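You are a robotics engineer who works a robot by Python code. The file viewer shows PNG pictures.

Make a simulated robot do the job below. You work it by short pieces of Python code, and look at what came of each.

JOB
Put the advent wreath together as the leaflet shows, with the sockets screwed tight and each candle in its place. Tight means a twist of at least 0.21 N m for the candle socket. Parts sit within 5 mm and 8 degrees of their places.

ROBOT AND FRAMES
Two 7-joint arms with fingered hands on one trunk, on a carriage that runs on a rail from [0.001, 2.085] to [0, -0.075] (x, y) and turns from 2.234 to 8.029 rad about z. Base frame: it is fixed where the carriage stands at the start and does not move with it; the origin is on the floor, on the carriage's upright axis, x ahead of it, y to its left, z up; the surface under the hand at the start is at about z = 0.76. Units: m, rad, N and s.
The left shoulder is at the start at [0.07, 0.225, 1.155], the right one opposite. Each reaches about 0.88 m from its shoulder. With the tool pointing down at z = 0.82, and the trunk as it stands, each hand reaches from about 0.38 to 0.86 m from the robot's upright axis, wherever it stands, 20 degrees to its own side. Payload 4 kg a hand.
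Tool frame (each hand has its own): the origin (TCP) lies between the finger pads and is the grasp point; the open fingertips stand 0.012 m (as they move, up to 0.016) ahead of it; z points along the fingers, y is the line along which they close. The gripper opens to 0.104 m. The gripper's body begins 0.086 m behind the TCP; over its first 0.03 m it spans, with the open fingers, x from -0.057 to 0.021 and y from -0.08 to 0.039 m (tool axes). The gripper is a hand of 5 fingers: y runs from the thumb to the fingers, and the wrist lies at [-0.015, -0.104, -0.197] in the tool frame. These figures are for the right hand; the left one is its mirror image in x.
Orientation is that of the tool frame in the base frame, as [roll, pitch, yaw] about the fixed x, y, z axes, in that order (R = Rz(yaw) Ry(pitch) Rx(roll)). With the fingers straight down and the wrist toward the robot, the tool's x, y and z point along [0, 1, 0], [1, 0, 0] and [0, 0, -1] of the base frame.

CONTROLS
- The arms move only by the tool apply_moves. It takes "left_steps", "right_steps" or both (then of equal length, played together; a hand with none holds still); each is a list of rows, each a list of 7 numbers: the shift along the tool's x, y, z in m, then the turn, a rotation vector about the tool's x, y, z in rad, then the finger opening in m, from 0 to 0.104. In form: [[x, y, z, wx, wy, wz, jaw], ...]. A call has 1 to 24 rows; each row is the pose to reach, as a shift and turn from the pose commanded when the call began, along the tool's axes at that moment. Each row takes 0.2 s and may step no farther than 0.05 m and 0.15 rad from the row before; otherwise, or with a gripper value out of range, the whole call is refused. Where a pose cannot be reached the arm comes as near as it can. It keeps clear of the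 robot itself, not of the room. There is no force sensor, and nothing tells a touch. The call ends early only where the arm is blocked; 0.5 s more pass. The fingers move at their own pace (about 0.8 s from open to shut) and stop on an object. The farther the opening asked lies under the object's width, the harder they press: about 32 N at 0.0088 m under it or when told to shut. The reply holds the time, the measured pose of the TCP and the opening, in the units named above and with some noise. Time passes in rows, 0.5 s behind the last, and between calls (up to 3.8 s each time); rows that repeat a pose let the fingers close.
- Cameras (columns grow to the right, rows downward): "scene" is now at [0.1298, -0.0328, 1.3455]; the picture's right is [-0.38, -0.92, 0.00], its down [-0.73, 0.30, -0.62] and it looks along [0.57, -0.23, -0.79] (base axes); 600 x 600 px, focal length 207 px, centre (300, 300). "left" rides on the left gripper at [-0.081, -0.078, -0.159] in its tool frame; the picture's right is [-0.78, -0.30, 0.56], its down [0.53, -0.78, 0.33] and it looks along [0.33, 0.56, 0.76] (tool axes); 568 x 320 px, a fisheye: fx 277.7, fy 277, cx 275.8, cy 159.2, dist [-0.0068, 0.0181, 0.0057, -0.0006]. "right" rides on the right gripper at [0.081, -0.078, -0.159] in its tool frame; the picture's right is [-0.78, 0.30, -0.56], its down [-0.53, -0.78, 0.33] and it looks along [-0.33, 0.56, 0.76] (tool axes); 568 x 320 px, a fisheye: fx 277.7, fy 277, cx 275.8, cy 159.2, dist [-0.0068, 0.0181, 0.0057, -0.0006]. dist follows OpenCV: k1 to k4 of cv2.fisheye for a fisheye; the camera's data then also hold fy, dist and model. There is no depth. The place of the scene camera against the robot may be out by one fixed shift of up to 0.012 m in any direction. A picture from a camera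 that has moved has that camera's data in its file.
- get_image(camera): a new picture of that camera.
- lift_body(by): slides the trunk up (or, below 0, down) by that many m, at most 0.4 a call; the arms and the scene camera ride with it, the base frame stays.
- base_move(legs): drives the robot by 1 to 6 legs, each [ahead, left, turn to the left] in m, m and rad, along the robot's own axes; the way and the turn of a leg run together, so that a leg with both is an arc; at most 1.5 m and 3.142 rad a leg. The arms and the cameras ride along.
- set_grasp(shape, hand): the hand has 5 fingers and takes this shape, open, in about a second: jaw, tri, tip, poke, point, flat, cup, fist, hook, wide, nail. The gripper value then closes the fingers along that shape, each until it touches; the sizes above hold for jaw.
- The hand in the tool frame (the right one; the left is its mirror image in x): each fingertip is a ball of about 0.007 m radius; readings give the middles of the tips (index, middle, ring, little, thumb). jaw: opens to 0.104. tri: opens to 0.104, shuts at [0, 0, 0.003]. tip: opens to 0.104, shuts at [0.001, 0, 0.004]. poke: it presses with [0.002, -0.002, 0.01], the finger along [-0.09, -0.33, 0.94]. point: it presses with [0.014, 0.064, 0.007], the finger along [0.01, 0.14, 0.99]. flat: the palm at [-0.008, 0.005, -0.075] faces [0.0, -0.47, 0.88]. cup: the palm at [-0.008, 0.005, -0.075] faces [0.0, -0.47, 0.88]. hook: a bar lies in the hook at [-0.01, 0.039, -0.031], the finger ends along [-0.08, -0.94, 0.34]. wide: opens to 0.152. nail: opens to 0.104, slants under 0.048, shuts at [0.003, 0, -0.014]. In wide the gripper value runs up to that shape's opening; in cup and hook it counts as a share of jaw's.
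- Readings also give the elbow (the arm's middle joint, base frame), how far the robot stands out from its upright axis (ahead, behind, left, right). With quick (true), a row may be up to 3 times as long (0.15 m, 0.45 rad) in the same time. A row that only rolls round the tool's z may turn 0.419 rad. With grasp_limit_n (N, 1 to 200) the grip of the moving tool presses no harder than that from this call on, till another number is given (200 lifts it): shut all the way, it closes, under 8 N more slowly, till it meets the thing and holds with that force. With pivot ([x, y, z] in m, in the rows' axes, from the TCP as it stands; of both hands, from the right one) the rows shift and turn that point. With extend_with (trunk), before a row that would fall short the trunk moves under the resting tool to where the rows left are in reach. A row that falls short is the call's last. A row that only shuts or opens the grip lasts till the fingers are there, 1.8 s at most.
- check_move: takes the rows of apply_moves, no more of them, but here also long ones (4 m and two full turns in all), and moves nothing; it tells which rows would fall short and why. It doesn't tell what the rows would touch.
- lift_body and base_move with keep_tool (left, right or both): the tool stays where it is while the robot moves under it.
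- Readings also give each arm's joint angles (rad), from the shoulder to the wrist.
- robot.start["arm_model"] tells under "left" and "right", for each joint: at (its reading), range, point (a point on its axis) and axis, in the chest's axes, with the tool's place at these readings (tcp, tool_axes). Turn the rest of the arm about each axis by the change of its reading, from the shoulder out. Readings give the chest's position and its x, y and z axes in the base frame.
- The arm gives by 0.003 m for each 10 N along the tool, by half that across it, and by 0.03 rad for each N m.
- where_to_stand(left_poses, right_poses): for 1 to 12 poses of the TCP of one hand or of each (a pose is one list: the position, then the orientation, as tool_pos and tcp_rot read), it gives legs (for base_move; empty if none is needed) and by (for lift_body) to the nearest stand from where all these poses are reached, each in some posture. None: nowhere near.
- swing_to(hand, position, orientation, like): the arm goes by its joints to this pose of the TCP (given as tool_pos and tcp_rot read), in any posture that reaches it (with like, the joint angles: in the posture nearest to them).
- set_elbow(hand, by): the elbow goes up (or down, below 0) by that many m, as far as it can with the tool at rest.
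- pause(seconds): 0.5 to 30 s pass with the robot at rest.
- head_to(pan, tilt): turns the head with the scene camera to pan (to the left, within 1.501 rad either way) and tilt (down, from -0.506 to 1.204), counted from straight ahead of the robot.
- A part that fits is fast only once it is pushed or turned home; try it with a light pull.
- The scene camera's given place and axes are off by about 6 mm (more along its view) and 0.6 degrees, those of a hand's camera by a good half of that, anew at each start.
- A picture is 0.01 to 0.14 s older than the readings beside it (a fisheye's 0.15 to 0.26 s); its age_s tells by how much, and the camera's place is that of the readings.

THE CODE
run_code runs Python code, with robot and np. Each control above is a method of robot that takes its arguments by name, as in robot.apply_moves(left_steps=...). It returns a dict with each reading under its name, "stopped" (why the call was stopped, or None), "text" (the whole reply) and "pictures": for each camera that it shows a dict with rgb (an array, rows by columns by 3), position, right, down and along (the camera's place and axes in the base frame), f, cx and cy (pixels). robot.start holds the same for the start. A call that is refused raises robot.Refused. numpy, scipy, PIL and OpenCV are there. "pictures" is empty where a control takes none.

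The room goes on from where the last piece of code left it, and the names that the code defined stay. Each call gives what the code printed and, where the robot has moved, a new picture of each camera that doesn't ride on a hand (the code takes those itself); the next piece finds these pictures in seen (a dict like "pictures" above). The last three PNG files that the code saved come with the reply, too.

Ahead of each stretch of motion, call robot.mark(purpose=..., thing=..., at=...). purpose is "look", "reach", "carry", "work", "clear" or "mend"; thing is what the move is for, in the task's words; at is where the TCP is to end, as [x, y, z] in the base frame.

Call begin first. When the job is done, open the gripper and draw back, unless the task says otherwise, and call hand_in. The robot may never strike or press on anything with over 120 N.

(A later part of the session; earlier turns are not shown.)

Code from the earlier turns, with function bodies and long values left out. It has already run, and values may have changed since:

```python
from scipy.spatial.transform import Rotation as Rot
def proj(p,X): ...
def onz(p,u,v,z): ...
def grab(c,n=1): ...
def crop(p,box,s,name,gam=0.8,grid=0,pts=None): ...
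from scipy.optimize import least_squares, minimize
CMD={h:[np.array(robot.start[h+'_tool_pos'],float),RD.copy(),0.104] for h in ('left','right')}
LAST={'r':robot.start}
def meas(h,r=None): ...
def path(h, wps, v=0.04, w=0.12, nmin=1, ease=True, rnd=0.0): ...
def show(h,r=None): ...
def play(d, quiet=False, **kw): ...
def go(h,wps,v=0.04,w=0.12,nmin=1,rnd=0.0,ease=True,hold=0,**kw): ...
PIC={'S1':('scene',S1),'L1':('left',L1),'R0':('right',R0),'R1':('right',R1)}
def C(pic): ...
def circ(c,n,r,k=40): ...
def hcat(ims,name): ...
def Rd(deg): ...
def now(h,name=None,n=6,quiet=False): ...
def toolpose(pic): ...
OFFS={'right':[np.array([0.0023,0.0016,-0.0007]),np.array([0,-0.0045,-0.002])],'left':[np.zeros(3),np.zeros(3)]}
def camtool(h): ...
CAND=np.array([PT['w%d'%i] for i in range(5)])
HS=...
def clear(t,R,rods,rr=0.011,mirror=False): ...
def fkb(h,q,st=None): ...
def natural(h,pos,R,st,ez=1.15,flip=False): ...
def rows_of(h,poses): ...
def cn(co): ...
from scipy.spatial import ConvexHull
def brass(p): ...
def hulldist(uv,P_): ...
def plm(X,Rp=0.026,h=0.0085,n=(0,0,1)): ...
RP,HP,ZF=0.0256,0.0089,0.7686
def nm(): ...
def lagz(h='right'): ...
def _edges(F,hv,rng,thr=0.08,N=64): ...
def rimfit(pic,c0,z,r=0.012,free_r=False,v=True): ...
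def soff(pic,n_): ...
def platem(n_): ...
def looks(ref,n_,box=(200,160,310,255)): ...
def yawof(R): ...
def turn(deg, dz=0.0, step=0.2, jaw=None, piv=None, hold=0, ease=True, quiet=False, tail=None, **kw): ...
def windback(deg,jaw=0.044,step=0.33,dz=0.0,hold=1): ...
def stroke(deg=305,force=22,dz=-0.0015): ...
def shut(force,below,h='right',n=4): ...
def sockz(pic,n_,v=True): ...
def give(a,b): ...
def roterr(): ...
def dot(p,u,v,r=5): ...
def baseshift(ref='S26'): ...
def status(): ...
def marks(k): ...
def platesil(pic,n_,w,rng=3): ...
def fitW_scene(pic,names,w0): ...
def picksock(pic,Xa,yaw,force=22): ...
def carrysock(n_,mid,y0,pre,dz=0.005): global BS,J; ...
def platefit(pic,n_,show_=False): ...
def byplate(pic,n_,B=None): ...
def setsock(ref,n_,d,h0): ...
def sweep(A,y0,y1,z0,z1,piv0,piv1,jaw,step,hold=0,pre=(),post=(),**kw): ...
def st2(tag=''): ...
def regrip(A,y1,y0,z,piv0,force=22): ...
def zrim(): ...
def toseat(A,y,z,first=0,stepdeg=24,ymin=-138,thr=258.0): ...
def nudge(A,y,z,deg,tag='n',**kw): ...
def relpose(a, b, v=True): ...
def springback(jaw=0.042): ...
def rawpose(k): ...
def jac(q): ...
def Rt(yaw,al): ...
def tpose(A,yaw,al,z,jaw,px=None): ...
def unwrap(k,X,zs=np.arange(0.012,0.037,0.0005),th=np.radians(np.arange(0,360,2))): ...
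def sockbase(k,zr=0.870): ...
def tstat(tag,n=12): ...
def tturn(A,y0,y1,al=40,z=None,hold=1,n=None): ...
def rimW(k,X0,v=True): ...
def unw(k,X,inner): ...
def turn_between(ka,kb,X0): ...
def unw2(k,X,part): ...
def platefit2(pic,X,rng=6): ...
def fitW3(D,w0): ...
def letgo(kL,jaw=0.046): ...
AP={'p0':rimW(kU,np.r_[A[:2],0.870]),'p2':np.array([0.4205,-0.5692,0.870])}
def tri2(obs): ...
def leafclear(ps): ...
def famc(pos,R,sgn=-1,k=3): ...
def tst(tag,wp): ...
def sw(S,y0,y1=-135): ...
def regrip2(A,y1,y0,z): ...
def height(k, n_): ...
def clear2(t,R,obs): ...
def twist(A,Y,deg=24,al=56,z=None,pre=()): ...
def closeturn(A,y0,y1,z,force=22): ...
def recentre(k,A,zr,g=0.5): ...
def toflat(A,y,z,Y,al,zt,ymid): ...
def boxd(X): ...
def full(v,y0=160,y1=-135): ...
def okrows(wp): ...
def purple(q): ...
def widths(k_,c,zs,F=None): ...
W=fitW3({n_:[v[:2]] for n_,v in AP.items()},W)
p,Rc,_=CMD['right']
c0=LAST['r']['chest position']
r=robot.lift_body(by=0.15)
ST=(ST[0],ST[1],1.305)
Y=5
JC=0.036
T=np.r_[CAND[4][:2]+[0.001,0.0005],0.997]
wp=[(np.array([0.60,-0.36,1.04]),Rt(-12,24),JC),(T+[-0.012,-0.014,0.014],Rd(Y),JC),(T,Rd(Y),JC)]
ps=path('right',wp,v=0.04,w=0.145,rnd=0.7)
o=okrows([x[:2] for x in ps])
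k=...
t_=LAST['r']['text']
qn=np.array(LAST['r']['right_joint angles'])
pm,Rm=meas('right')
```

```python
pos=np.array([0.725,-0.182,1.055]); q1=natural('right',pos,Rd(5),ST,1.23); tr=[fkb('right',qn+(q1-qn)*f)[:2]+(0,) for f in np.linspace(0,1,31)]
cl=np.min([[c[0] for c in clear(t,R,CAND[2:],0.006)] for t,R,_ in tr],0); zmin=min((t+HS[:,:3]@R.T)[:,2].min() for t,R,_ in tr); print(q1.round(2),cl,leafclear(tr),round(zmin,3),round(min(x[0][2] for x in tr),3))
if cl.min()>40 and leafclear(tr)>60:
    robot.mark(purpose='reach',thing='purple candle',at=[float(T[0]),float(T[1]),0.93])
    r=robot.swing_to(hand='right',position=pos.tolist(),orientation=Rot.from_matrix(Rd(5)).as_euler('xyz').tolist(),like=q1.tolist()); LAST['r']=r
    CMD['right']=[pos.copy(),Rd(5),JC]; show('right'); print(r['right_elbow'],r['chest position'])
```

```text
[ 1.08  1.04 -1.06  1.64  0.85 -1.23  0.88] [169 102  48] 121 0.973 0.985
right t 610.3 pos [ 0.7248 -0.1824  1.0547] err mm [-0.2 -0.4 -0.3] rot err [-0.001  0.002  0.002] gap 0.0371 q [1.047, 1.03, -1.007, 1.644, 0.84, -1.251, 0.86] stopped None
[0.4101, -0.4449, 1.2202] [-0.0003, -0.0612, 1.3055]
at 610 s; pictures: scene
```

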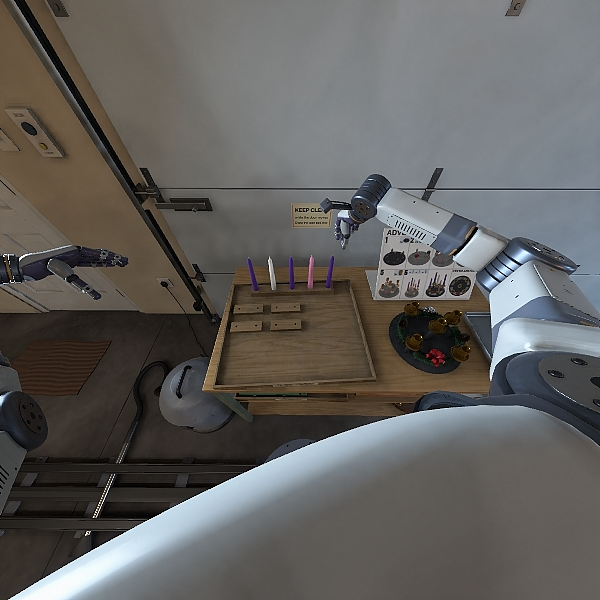

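```python
def play(d,quiet=False,**kw):
    n=max(len(x) for x in d.values()); d={h:list(x)+[x[-1]]*(n-len(x)) for h,x in d.items()}
    k=int(np.ceil(n/24)); step=int(np.ceil(n/k))
    for i in range(0,n,step):
        r=robot.apply_moves(**{h+'_steps':rows_of(h,x[i:i+step]) for h,x in d.items()},**kw); LAST['r']=r
        for h,x in d.items():
            p,R,j=x[min(i+step,n)-1]; CMD[h]=[p.copy(),R.copy(),j]
        short=[l for l in r['text'].split('\n') if 'out of reach' in l]
        if short and not r['stopped']: r['stopped']=short[0]
        if r['stopped']:
            print('STOPPED',r['stopped'])
            for h in d: p,R=meas(h); CMD[h][0]=p; CMD[h][1]=R
            break
    if not quiet:
        for h in d: show(h)
    return r
go('right',[(T+[-0.003,-0.002,0.02],Rd(5),JC),(T,Rd(5),JC)],v=0.022,rnd=0.6,hold=1)
k=nm(); now('right',k,n=8); print(LAST['r']['right_elbow'])
crop(PIC[k][1],(150,130,330,290),6,'a.png',gam=0.65,grid=10,pts=proj(C(k),np.r_[circ(np.r_[CAND[4][:2],0.792],[0,0,1],0.0105,16),circ(np.r_[CAND[4][:2],0.953],[0,0,1],0.0064,16),[CAND[4]]]))
```

```text
right t 611.8 pos [ 0.7545 -0.1636  0.9963] err mm [-0.  -0.  -0.7] rot err [-0.001  0.003  0.004] gap 0.0371 q [1.0, 0.908, -1.035, 1.459, 0.764, -1.136, 0.836] stopped None
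right R239 tool [ 0.7539 -0.164   0.9968] err mm [-0.6 -0.4 -0.2] rot [-0.0013  0.0041  0.0037]
[0.4233, -0.4119, 1.1917]
at 612 s; pictures: scene, a.png
```

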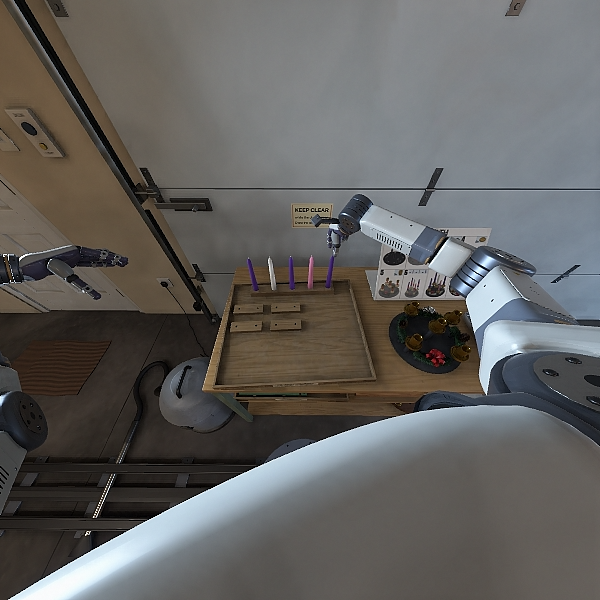

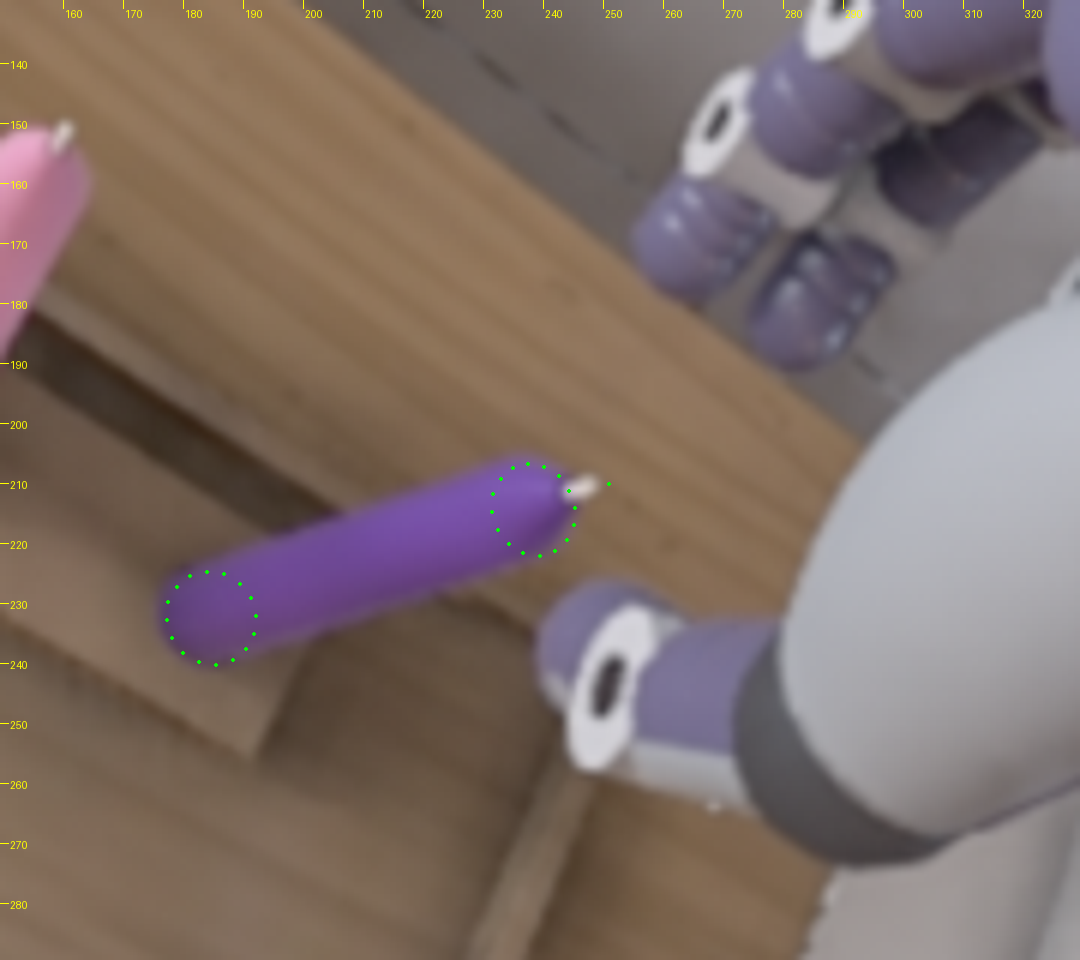

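```python
def rad(d): # d: distance below the wick top
    return np.interp(d,[0.006,0.021,0.165,0.25],[0.0015,0.0066,0.0106,0.0106])
def candm(top,ax,ds,n=28):
    ax=np.array(ax,float)/np.linalg.norm(ax); return np.concatenate([circ(top+ax*d,ax,rad(d),n) for d in ds])
def feat(q,col):
    I=np.asarray(q['rgb'],float)+4
    if col=='white': return np.log(I[...,2])*0.5
    return (I[...,2]-I[...,1])/(I[...,2]+I[...,1])
def hull(uv): return uv[ConvexHull(uv).vertices]
def fitrack(k_,c,col,mask=None,zt=0.973):
    q=C(k_); F=feat(q,col); x=np.array(c[:2],float); ds=[0.021,0.06,0.1,0.165,zt-0.792]
    for i in range(3):
        e=_edges(F,hull(proj(q,candm(np.r_[x,zt],[0,0,-1],ds))),5 if i==0 else 2.5,thr=0.05,N=80)
        if mask is not None: e=e[mask(e)]
        s=least_squares(lambda x:hulldist(proj(q,candm(np.r_[x,zt],[0,0,-1],ds)),e),x,x_scale=0.001,loss='cauchy',f_scale=0.5); x=s.x
    print(k_,'candle',x,'n',len(e),'med',np.median(np.abs(s.fun)).round(2),'mean',s.fun.mean().round(2)); return x,e
x,e=fitrack(k,CAND[4],'purple'); print(onz(C(k),248.3,210,0.973),onz(C(k),248.3,210,0.970))
crop(PIC[k][1],(160,190,270,260),8,'a.png',gam=0.65,grid=10,pts=e)
```

```text
R239 candle [ 0.7531 -0.1633] n 73 med 0.77 mean 0.77
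[ 0.7528 -0.1625  0.973 ] [ 0.7542 -0.1636  0.97  ]
at 612 s; pictures: a.png
```

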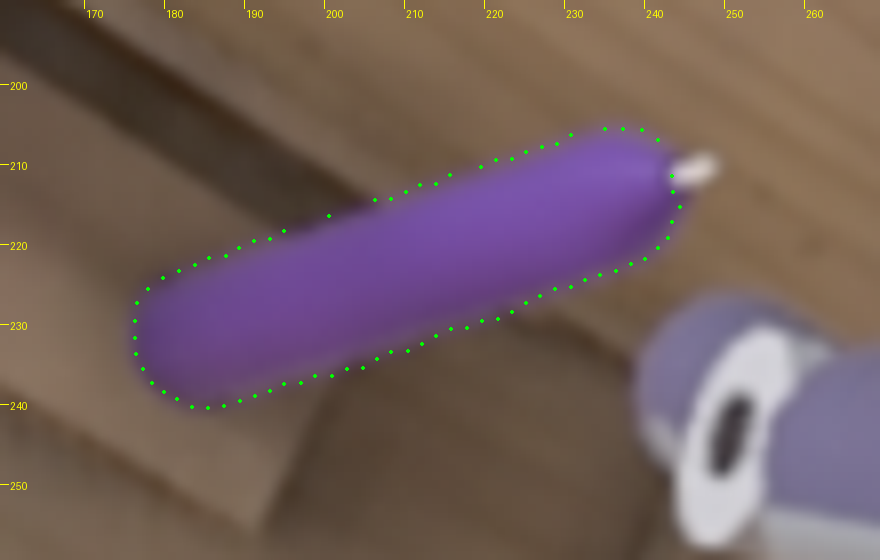

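```python
def rad(d): return np.interp(d,[0.006,0.021,0.165,0.25],[0.002,0.0072,0.0113,0.0113])
ZG=0.929
def downto(k_,x,Y):
    t,R=toolpose(k_); p,Rc,_=CMD['right']; off=(t-p)*0.6
    g=np.r_[x[:2],ZG]-Rd(Y)@[0.0003,0.0,0]-off*[1,1,0]
    go('right',[(np.r_[g[:2],0.985],Rd(Y),JC),(g,Rd(Y),JC)],v=0.02,hold=1); k1=nm(); now('right',k1,n=8); return k1
k1=downto(k,x,5)
free=lambda e:(e[:,0]<236)|((e[:,1]>193)&(e[:,1]<223)&(e[:,0]<280))
x1,e=fitrack(k1,x,'purple',free); t,R=toolpose(k1); a=R.T@(np.r_[x1,t[2]]-t); print('in tool',a*1000)
im=crop(PIC[k1][1],(180,150,320,270),6,None,gam=0.65,grid=10,pts=e)
if np.abs(a[:2]).max()<0.003:
    shut(10,0.015); k2=nm(); now('right',k2,n=8); hcat([im,crop(PIC[k2][1],(180,150,320,270),6,None,gam=0.65,grid=10)],'a.png')
else: im.save('a.png')
```

```text
right t 613.4 pos [ 0.7532 -0.1628  0.9279] err mm [-0.3  0.5 -1.1] rot err [0.001 0.004 0.004] gap 0.0371 q [0.922, 0.864, -1.086, 1.368, 0.696, -0.998, 0.881] stopped None
right R240 tool [ 0.7535 -0.1632  0.9282] err mm [-0.   0.1 -0.8] rot [-0.0009  0.0036  0.0057]
R240 candle [ 0.7535 -0.1648] n 55 med 0.27 mean 0.04
in tool [-1.5661 -0.1467  0.0014]
right t 616.1 pos [ 0.7531 -0.1631  0.928 ] err mm [-0.4  0.2 -1. ] rot err [0.001 0.004 0.004] gap 0.0072 q [0.922, 0.864, -1.086, 1.37, 0.696, -1.0, 0.881] stopped None
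[[0.0096, 0.0041, 0.0044], [-0.0076, 0.0076, 0.0042]] [0.0003, -0.0164, 0.0029]
right R241 tool [ 0.7534 -0.1636  0.9282] err mm [-0.1 -0.2 -0.8] rot [-0.0009  0.0036  0.0055]
at 616 s; pictures: scene, a.png
```

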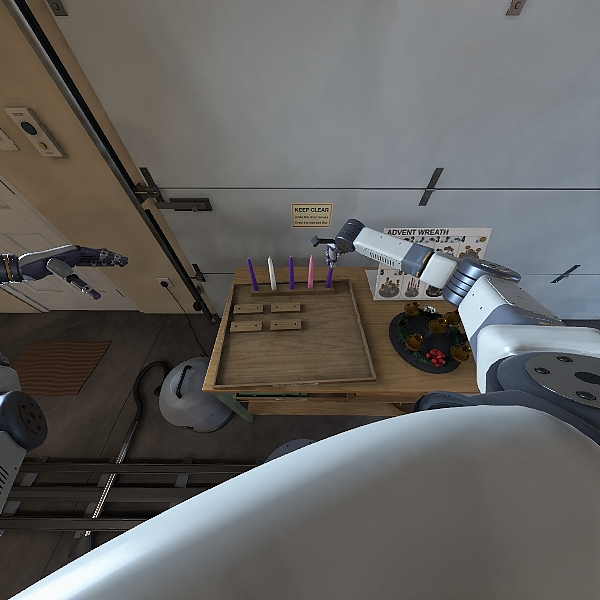

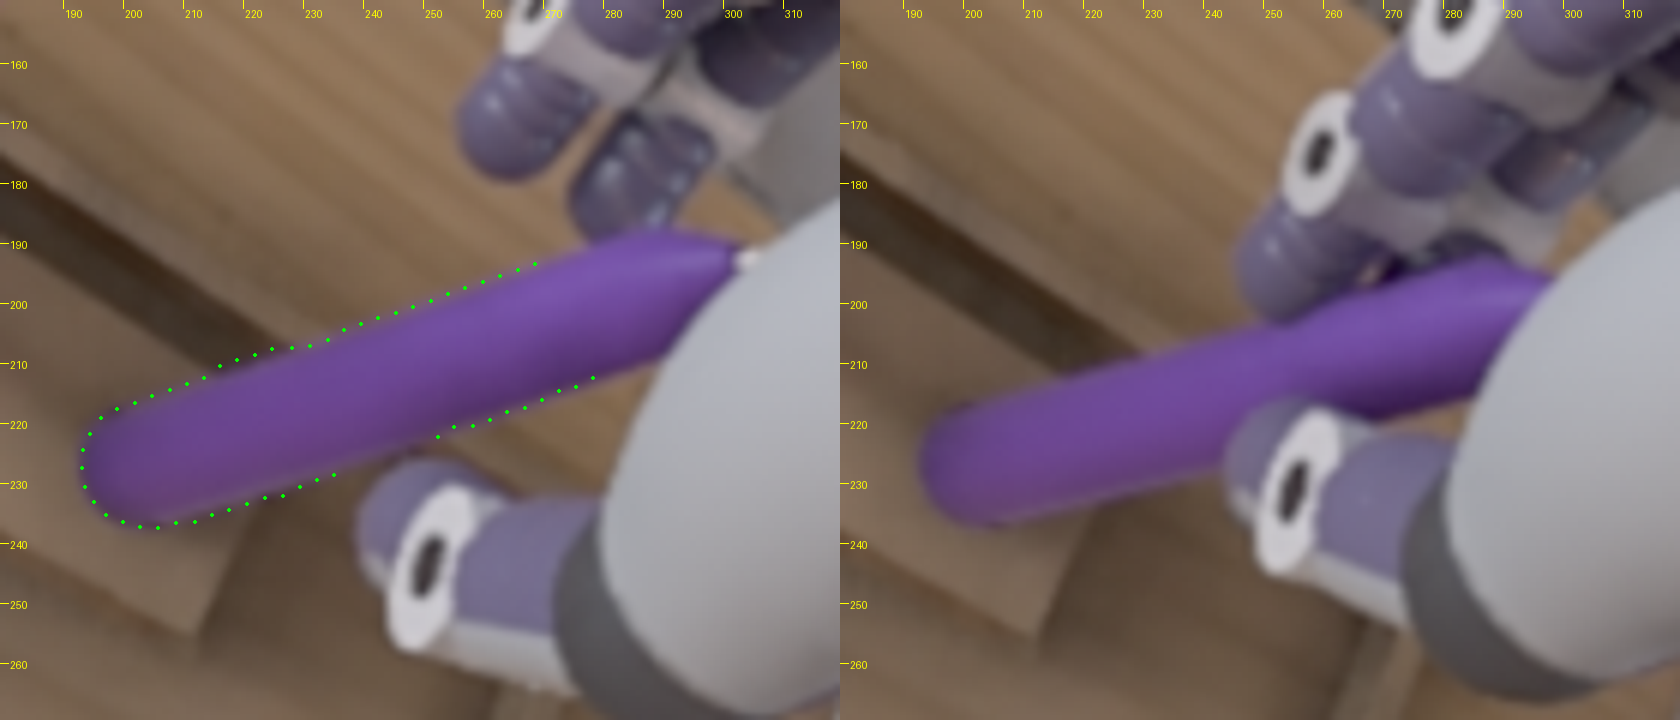

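```python
def fithang(k_,col,x0,L=None,v=True):
    # candle in the tool frame: xy at z=0 (x0[:2]), xy of the lower end (x0[2:4]), lower end at z=L
    q=camtool('right'); F=feat(PIC[k_][1],col); x=np.array(x0,float); dt=0.973-ZG
    def m(x,L):
        a=np.r_[x[:2],0]; b=np.r_[x[2:4],L]; ax=(b-a)/np.linalg.norm(b-a); return proj(q,candm(a-ax*dt,ax,[0.021,0.06,0.1,0.165,dt+np.linalg.norm(b-a)]))
    for i in range(3):
        e=_edges(F,hull(m(x,L)),6 if i==0 else 2.5,thr=0.05,N=110); e=e[(e[:,0]<238)|((e[:,0]>272)&(e[:,0]<283)&(e[:,1]>208))]
        s=least_squares(lambda x:np.r_[hulldist(m(x,L),e),(x[:2]-np.array(x0[:2]))*700],x,x_scale=0.001,loss='cauchy',f_scale=0.5); x=s.x
    if v: print(k_,'hang',(x*1000).round(1),'L',L,'n',len(e),'med',np.median(np.abs(s.fun)).round(2))
    return x,e
robot.mark(purpose='carry',thing='purple candle',at=[float(AP['p3'][0]),float(AP['p3'][1]),1.005])
p,Rc,J=CMD['right']; play({'right':[(p+[0,0,d_],Rc,J) for d_ in (0.004,0.012,0.022,0.034,0.043,0.045)]})
k3=nm(); now('right',k3,n=8); PIC['Sx']=('scene',grab('scene',16))
xa,_=fithang(k2,'purple',[-0.001,-0.003,-0.0015,0],L=0.9282-0.792)
for L in (0.150,0.155,0.160): xb,e=fithang(k3,'purple',[-0.001,-0.003,-0.0015,0],L=L)
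hcat([crop(PIC[k3][1],(170,150,320,280),6,None,gam=0.65,grid=10,pts=e),crop(PIC['Sx'][1],(295,215,365,305),9,None,gam=0.7,grid=10)],'a.png')
```

```text
right t 617.6 pos [ 0.7553 -0.1621  0.9736] err mm [ 1.8  1.2 -0.4] rot err [0.001 0.003 0.004] gap 0.0065 q [0.972, 0.897, -1.054, 1.436, 0.74, -1.091, 0.855] stopped None
right R242 tool [ 0.7538 -0.1628  0.974 ] err mm [ 0.4  0.5 -0. ] rot [-0.0003  0.0032  0.0043]
R241 hang [-1.2 -3.4 -1.1  0.2] L 0.1362 n 53 med 0.48
R242 hang [-1.1 -3.1  0.3 -7.1] L 0.15 n 56 med 0.55
R242 hang [-1.5 -3.4 -0.4 -5.9] L 0.155 n 57 med 0.48
R242 hang [-1.1 -3.  -1.7 -5. ] L 0.16 n 56 med 0.5
at 618 s; pictures: scene, a.png
```

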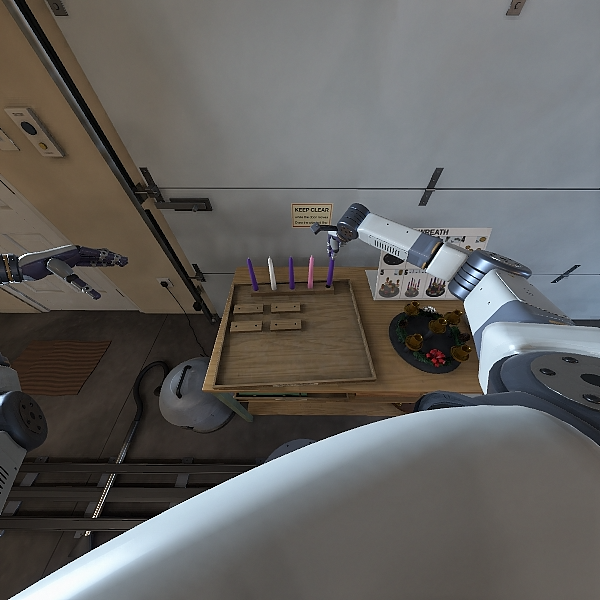

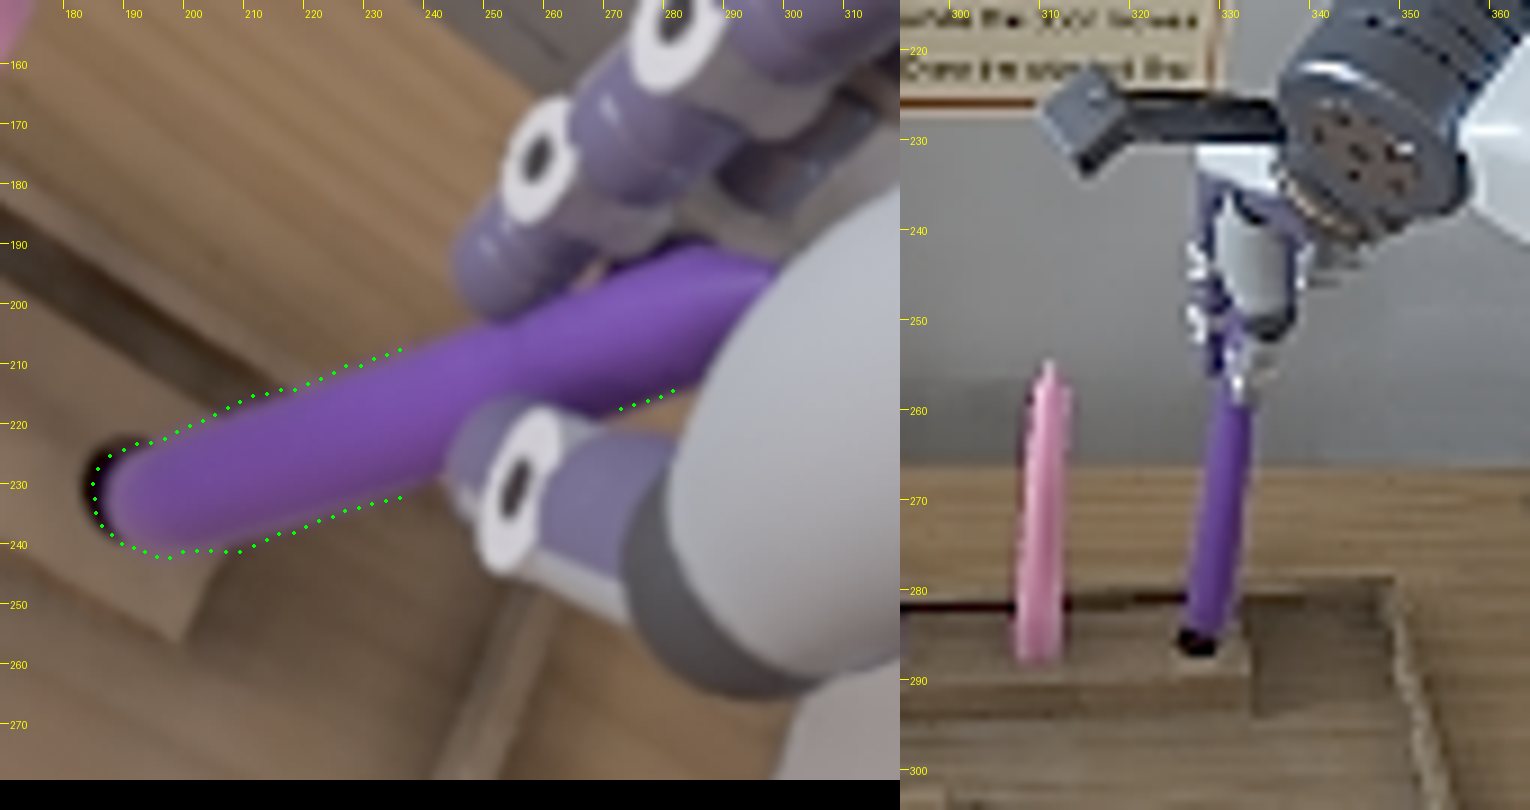

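```python
def feat(q,col):
    I=np.asarray(q['rgb'],float)/np.asarray(q['rgb'],float).mean()
    if col=='purple': return (I[...,2]-0.6*I[...,1])*0.6
    return I[...,2]*0.5
def rad(d): return np.interp(d,[0.006,0.021,0.165,0.25],[0.002,0.0068,0.0108,0.0108])
LC=0.158
xb,e=fithang(k3,'purple',[-0.001,-0.003,-0.0015,-0.004],L=LC)
def ctgt(n_,h,Y,xb): R=Rd(Y); return (AP[n_]+[0,0,h]-R@np.r_[xb[2:4],LC],R,0.0)
YP=-25; tg=ctgt('p3',0.008,YP,xb)
wp=[(np.array([0.705,-0.215,1.035]),Rd(2),0.0),(np.array([0.625,-0.42,1.08]),Rd(-12),0.0),(tg[0]+[0.003,0.008,0.03],tg[1],0.0),tg]
ps=path('right',wp,v=0.036,w=0.14,rnd=0.7); o=okrows([x[:2] for x in ps]+[(tg[0]-[0,0,0.035],tg[1])]); print(o,len(ps))
if not o:
    play({'right':ps+[ps[-1]]}); k=nm(); now('right',k,n=12); print(LAST['r']['right_elbow'])
    xb,e=fithang(k,'purple',xb,L=LC)
    pts=np.concatenate([circ(AP[n_],[0,0,1],0.0144,16) for n_ in AP])
    crop(PIC[k][1],(100,150,330,320),6,'a.png',gam=0.6,grid=10,pts=np.r_[proj(C(k),pts),e]); crop(PIC[k][1],(0,0,568,320),2,'b.png',gam=0.7)
```

```text
R242 hang [-1.1 -4.4 -2.5 -4.1] L 0.158 n 54 med 0.26
[] 17
right t 621.4 pos [ 0.5646 -0.6064  1.0362] err mm [ 0.9 -0.1  0.2] rot err [-0.002  0.003  0.003] gap 0.0065 q [0.799, 2.002, -1.368, 1.716, 1.23, -0.524, 0.932] stopped None
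right R243 tool [ 0.5637 -0.6059  1.036 ] err mm [-0.1  0.4 -0. ] rot [-0.0017  0.0028  0.0032]
[0.1862, -0.57, 1.3925]
R243 hang [-0.8 -3.8 -4.7 -5.9] L 0.158 n 57 med 0.24
at 621 s; pictures: scene, a.png, b.png
```

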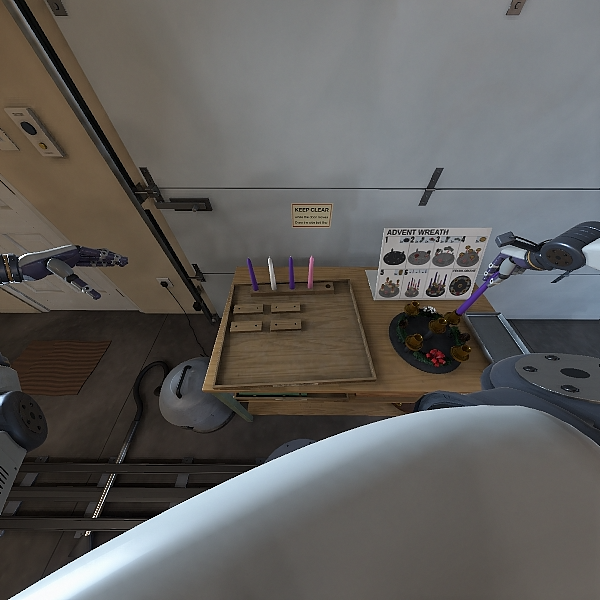

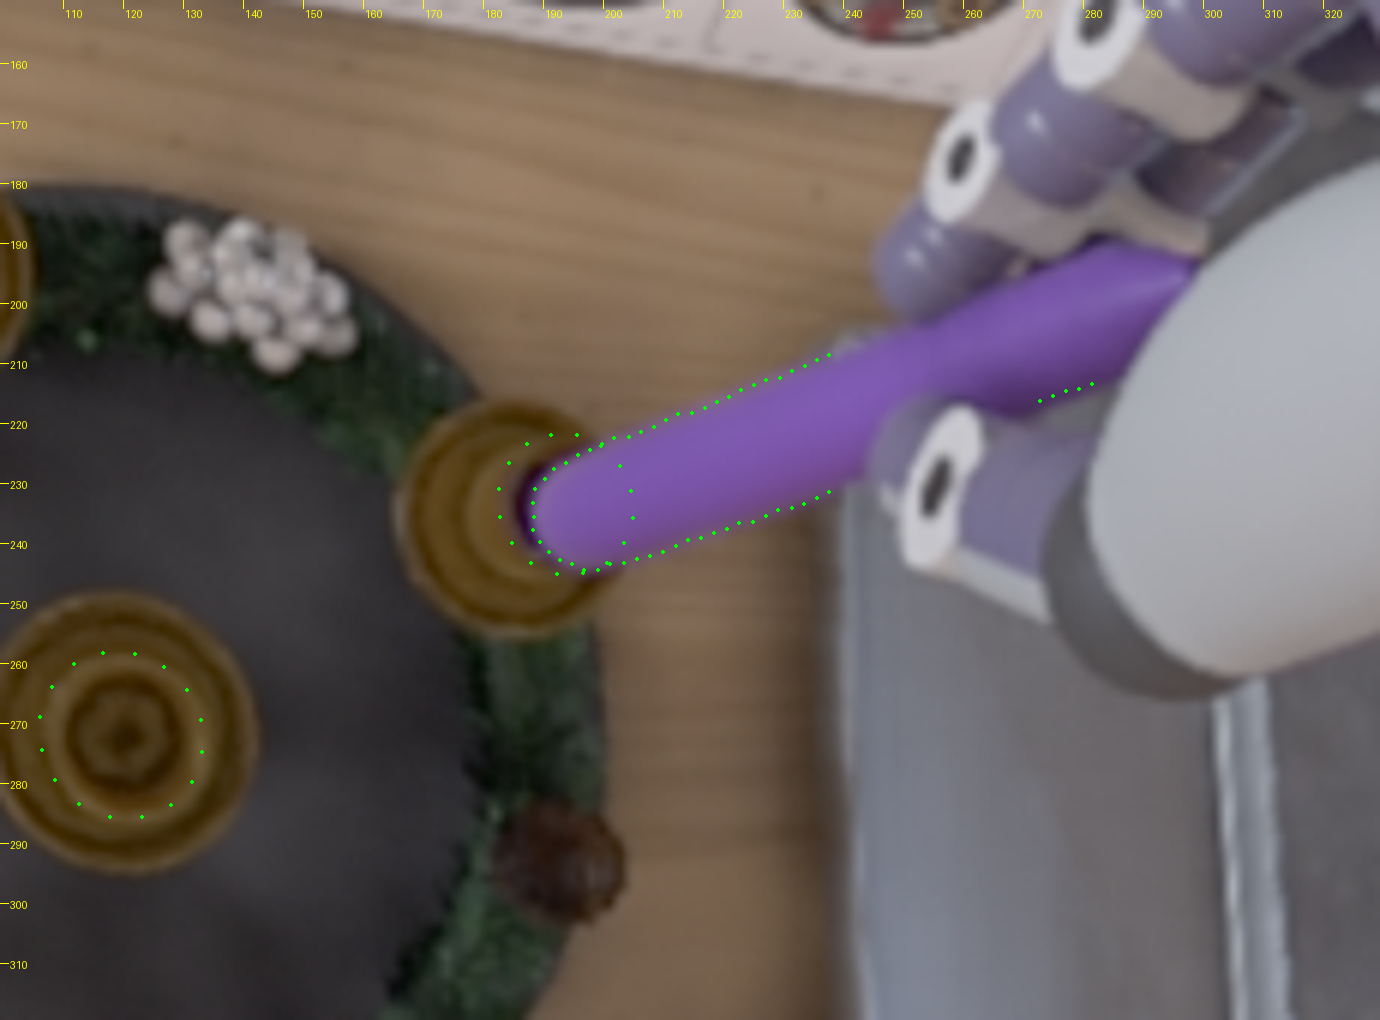

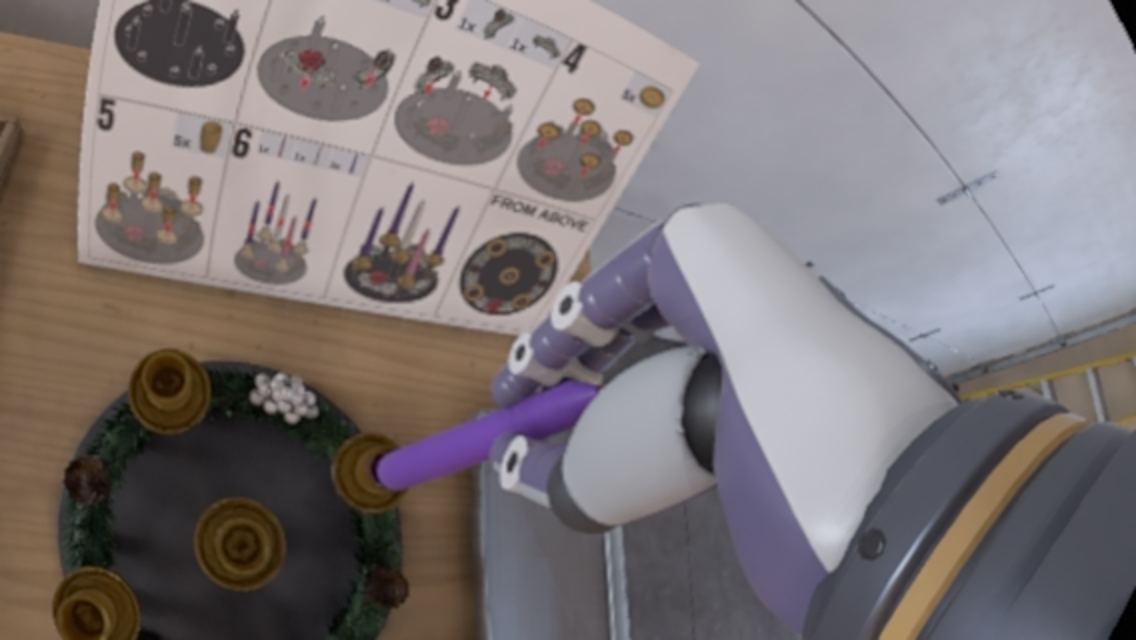

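```python
def plateW(k_,n_,cand=None):
    X=AP[n_]-[0,0,0.0425]; X=X.copy(); q=C(k_); F=brass(q)
    for i in range(3):
        e=_edges(F,hull(proj(q,plm(X,0.0262,HP))),4 if i==0 else 2.5,thr=0.1,N=90)
        e=e[(e[:,0]>3)&(e[:,0]<564)&(e[:,1]>3)&(e[:,1]<316)]
        if cand is not None and len(e): e=e[hulldist(cand,e)>2.5]
        if len(e): e=e[hulldist(proj(q,circ(AP[n_],[0,0,1],0.0144,24)),e)>2]
        if len(e)<20: return None
        s=least_squares(lambda x:hulldist(proj(q,plm(np.r_[x[:2],X[2]],0.0262,HP)),e)-x[2],np.r_[X[:2],0],x_scale=[0.001,0.001,1],loss='cauchy',f_scale=0.5); X[:2]=s.x[:2]
    return X,len(e),np.median(np.abs(s.fun)),s.x[2],e
def cmodel(k_,xb,L=None):
    L=LC if L is None else L; dt=0.973-ZG; a=np.r_[xb[:2],0]; b=np.r_[xb[2:4],L]; ax=(b-a)/np.linalg.norm(b-a)
    return proj(camtool('right'),candm(a-ax*dt,ax,[0.021,0.06,0.1,0.165,dt+np.linalg.norm(b-a)]))
def offset(k_,n_,xb):
    t,R=toolpose(k_); B=t+R@np.r_[xb[2:4],LC]; cm=cmodel(k_,xb); E=[]; sh=[]
    for m_ in AP:
        u=proj(C(k_),AP[m_]-[0,0,0.04])
        if not(15<u[0]<245 and 15<u[1]<305): continue
        o=plateW(k_,m_,cm)
        if o is None: continue
        d=(o[0]-AP[m_])[:2]*1000; E.append(o[4]); sh.append((m_,d)); print(' ',m_,'plate - model',d.round(1),'n',o[1],'med',round(o[2],2),'grow',round(o[3],2))
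    own=[d for m_,d in sh if m_==n_]; al=np.mean([d for _,d in sh],0); d0=0.6*own[0]+0.4*al if own else al
    d=(B-AP[n_])*1000-np.r_[d0,0]; print(k_,'foot - rim centre (mm)',d.round(1)); return d,np.concatenate(E)
d,E=offset(k,'p3',xb)
crop(PIC[k][1],(160,205,230,265),14,'a.png',gam=0.55,grid=10,pts=np.r_[E,e])
```

```text
p0 plate - model [-1.5 -3.2] n 65 med 0.37 grow 0.42
  p1 plate - model [-1.9 -3.2] n 43 med 0.31 grow 0.62
  p3 plate - model [ 0.9 -1.1] n 50 med 0.31 grow -1.11
  pc plate - model [-1.1 -1.2] n 63 med 0.16 grow 1.55
R243 foot - rim centre (mm) [-3.2  0.4  8. ]
at 621 s; pictures: a.png
```

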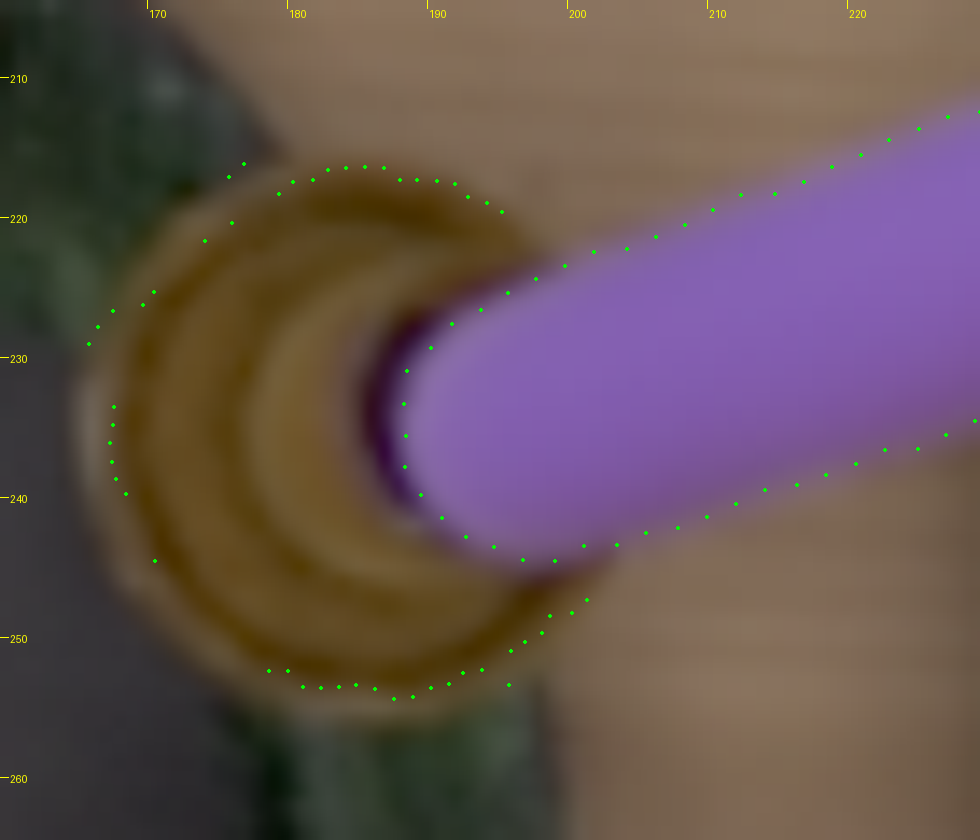

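```python
def cstat(tag,col,xb):
    k=nm(); now('right',k,n=6,quiet=True); t,R=toolpose(k); x,e=fithang(k,col,xb,L=LC,v=False); r=LAST['r']; tp=np.array(r['right_fingertips'])*1000
    print(tag,k,'t',r['time_s'],'z',round(t[2],4),'lag',((t-CMD['right'][0])*1000).round(1),'foot z',round((t+R@np.r_[x[2:4],LC])[2],4),'hang',(x*1000).round(1),'gap',r['right_finger_gap'],'tips',tp[[0,1,4]].round(0).tolist(),r['stopped']); return k,x
def cshow(*ks): hcat([crop(PIC[x][1],(160,165,310,265),5,None,gam=0.6,grid=10) for x in ks],'a.png')
def lower(d,h0,depth):
    p,Rc,_=CMD['right']; d=np.array([d[0],d[1],0.])/1000
    play({'right':[(p+d+[0,0,-z_/1000],Rc,0.0) for z_ in (max(h0-5,1),h0-1,h0+depth/2,h0+depth,h0+depth)]},quiet=True)
ka=k; lower((2.5,0.2),8,6); kb,xb=cstat('in','purple',xb); cshow(ka,kb)
```

```text
in R244 t 622.5 z 1.0218 lag [ 0.1  1.1 -0.2] foot z 0.8638 hang [-0.8 -3.6 -3.6 -6. ] gap 0.0065 tips [[10.0, 4.0, 4.0], [-10.0, 6.0, 4.0], [0.0, -16.0, 3.0]] None
at 623 s; pictures: scene, a.png
```

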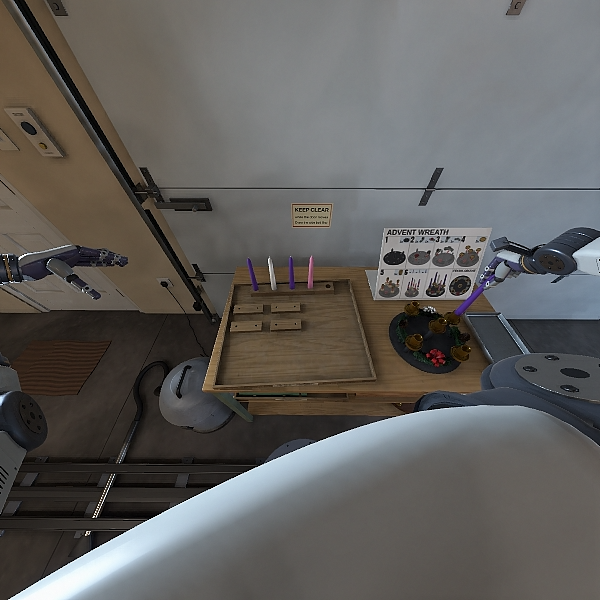

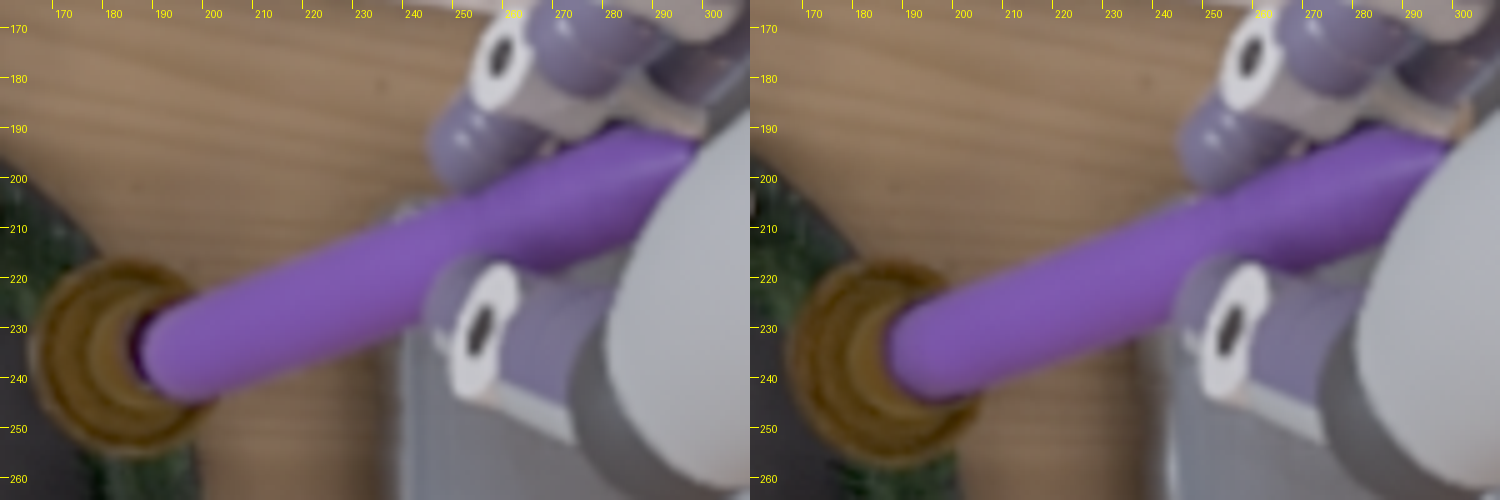

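```python
def shoulder(k_,col):
    # where the tip cone's upper edge crosses columns 290..295, and the side edge columns 272..277
    F=feat(PIC[k_][1],col); o=[]
    I=np.asarray(PIC[k_][1]['rgb'],float); F=(I[...,2]-I[...,1]) if col=='purple' else (I[...,0]-I[...,1] if col=='pink' else I.mean(2))
    for us in (range(291,296),range(273,278)):
        v=F[180:204,list(us)].mean(1); g=np.convolve(v,[1,1,0,-1,-1],'same'); g[:3]=g[-3:]=0; j=g.argmax(); o.append(180+j+0.5*(g[j-1]-g[j+1])/(g[j-1]-2*g[j]+g[j+1]))
    return np.round(o,1)
robot.mark(purpose='work',thing='purple candle',at=[float(AP['p3'][0]),float(AP['p3'][1]),1.005])
p,Rc,_=CMD['right']; s=Rc@np.r_[xb[2:4]-xb[:2],0]*0.8; print(shoulder(kb,'purple'))
play({'right':[(p+s*0.5+[0,0,-0.004],Rc,0.0),(p+s+[0,0,-0.008],Rc,0.0),(p+s+[0,0,-0.010],Rc,0.0)]},quiet=True); kc,xc=cstat('a','purple',xb); print(shoulder(kc,'purple')); KS=[kc]
for i in range(4):
    if lagz()>0.003: break
    p,Rc,_=CMD['right']; play({'right':[(p+[0,0,-0.003],Rc,0.0)]*2},quiet=True); kc,xc=cstat('b','purple',xb); print(shoulder(kc,'purple')); KS.append(kc)
cshow(KS[0],KS[-1])
```

```text
[191.7 194. ]
a R245 t 623.6 z 1.0107 lag [ 0.4  0.8 -1.3] foot z 0.8527 hang [-1.1 -4.3 -4.4 -2. ] gap 0.0065 tips [[10.0, 4.0, 4.0], [-10.0, 6.0, 4.0], [0.0, -16.0, 3.0]] None
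[192.2 194.5]
b R246 t 624.0 z 1.0088 lag [ 0.5 -0.6 -0.2] foot z 0.8509 hang [-0.9 -3.7 -5.6 -1.5] gap 0.0065 tips [[10.0, 4.0, 4.0], [-10.0, 6.0, 4.0], [0.0, -16.0, 3.0]] None
[192.1 194.4]
b R247 t 625.2 z 1.0078 lag [0.4 0.1 1.8] foot z 0.8498 hang [-1.1 -4.1 -5.5 -1.2] gap 0.0067 tips [[10.0, 4.0, 4.0], [-9.0, 6.0, 4.0], [0.0, -16.0, 3.0]] None
[192.  194.6]
b R248 t 625.7 z 1.0066 lag [-0.4 -0.3  3.6] foot z 0.8487 hang [-0.6 -2.7 -6.2 -1.5] gap 0.0072 tips [[10.0, 4.0, 4.0], [-10.0, 6.0, 3.0], [-1.0, -16.0, 1.0]] None
[190.8 194.1]
at 626 s; pictures: scene, a.png
```

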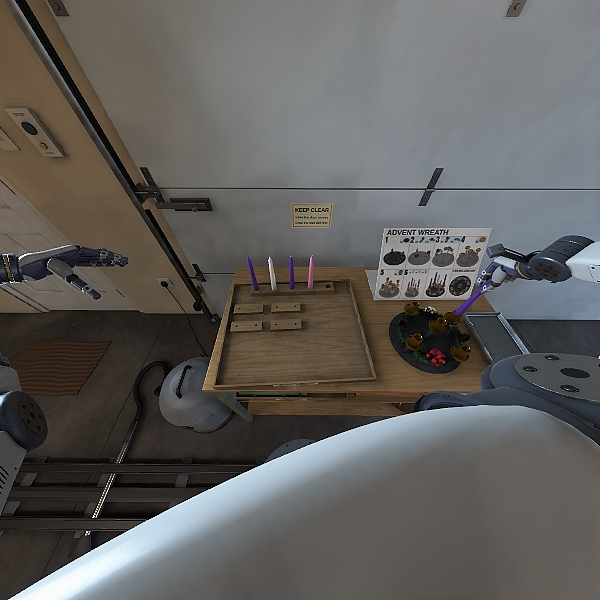

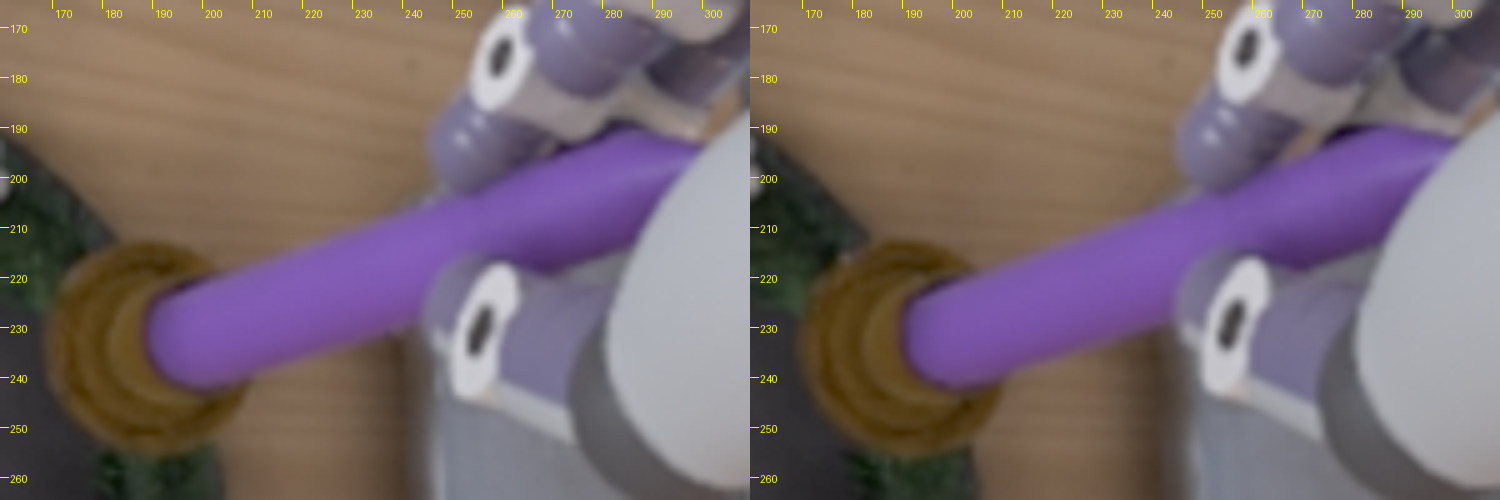

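```python
p,Rc,_=CMD['right']; play({'right':[(p+[0,0,-0.0025],Rc,0.0)]*2},grasp_limit_n=14,quiet=True); kd,xc=cstat('press','purple',xb); print(shoulder(kd,'purple'))
zs_=toolpose(kd)[0][2]+0.002
play({'right':[(np.r_[p[:2],zs_],Rc,0.0)]*2},grasp_limit_n=2,quiet=True); ke,xc=cstat('ease','purple',xb); print(shoulder(ke,'purple'))
play({'right':[(np.r_[p[:2],zs_+d_],Rc,0.0) for d_ in (0.003,0.006,0.006)]},quiet=True); kf,xc=cstat('pull','purple',xb); print(shoulder(kf,'purple'))
cshow(kd,ke,kf)
```

```text
press R249 t 626.3 z 1.0062 lag [-0.6 -0.3  5.7] foot z 0.8483 hang [-0.8 -3.7 -6.1 -1.7] gap 0.0072 tips [[10.0, 4.0, 4.0], [-10.0, 6.0, 3.0], [-1.0, -16.0, 1.0]] None
[190.3 194. ]
ease R250 t 627.2 z 1.0087 lag [ 0.9 -0.5  0.5] foot z 0.8508 hang [-0.7 -1.8 -5.4 -1.8] gap 0.0056 tips [[10.0, 6.0, 4.0], [-9.0, 7.0, 4.0], [0.0, -17.0, 3.0]] None
[190.6 193.4]
pull R251 t 628.0 z 1.0147 lag [ 0.9 -1.   0.5] foot z 0.8567 hang [-0.7 -3.5 -3.  -2.7] gap 0.0066 tips [[9.0, 6.0, 4.0], [-8.0, 7.0, 4.0], [0.0, -17.0, 3.0]] None
[192.  194.2]
at 628 s; pictures: scene
```

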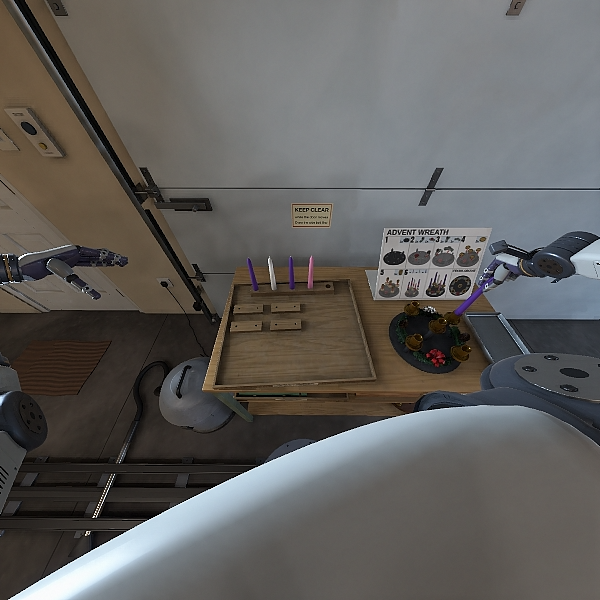

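```python
hcat([crop(PIC[x][1],(255,175,315,225),9,None,gam=0.6,grid=10) for x in (kd,ke,kf)],'a.png')
hcat([crop(PIC[x][1],(160,205,220,260),9,None,gam=0.55,grid=10) for x in (kd,ke,kf)],'b.png')
q=camtool('right')
for dz_ in (0,0.006):
    print(proj(q,np.array([[-0.001,-0.0035,-0.023+dz_],[-0.001,-0.0035,-0.038+dz_]])).round(1))
```

```text
[[286.5 202.1]
 [301.7 196.8]]
[[280.9 204.1]
 [295.4 199. ]]
at 628 s; pictures: a.png, b.png
```

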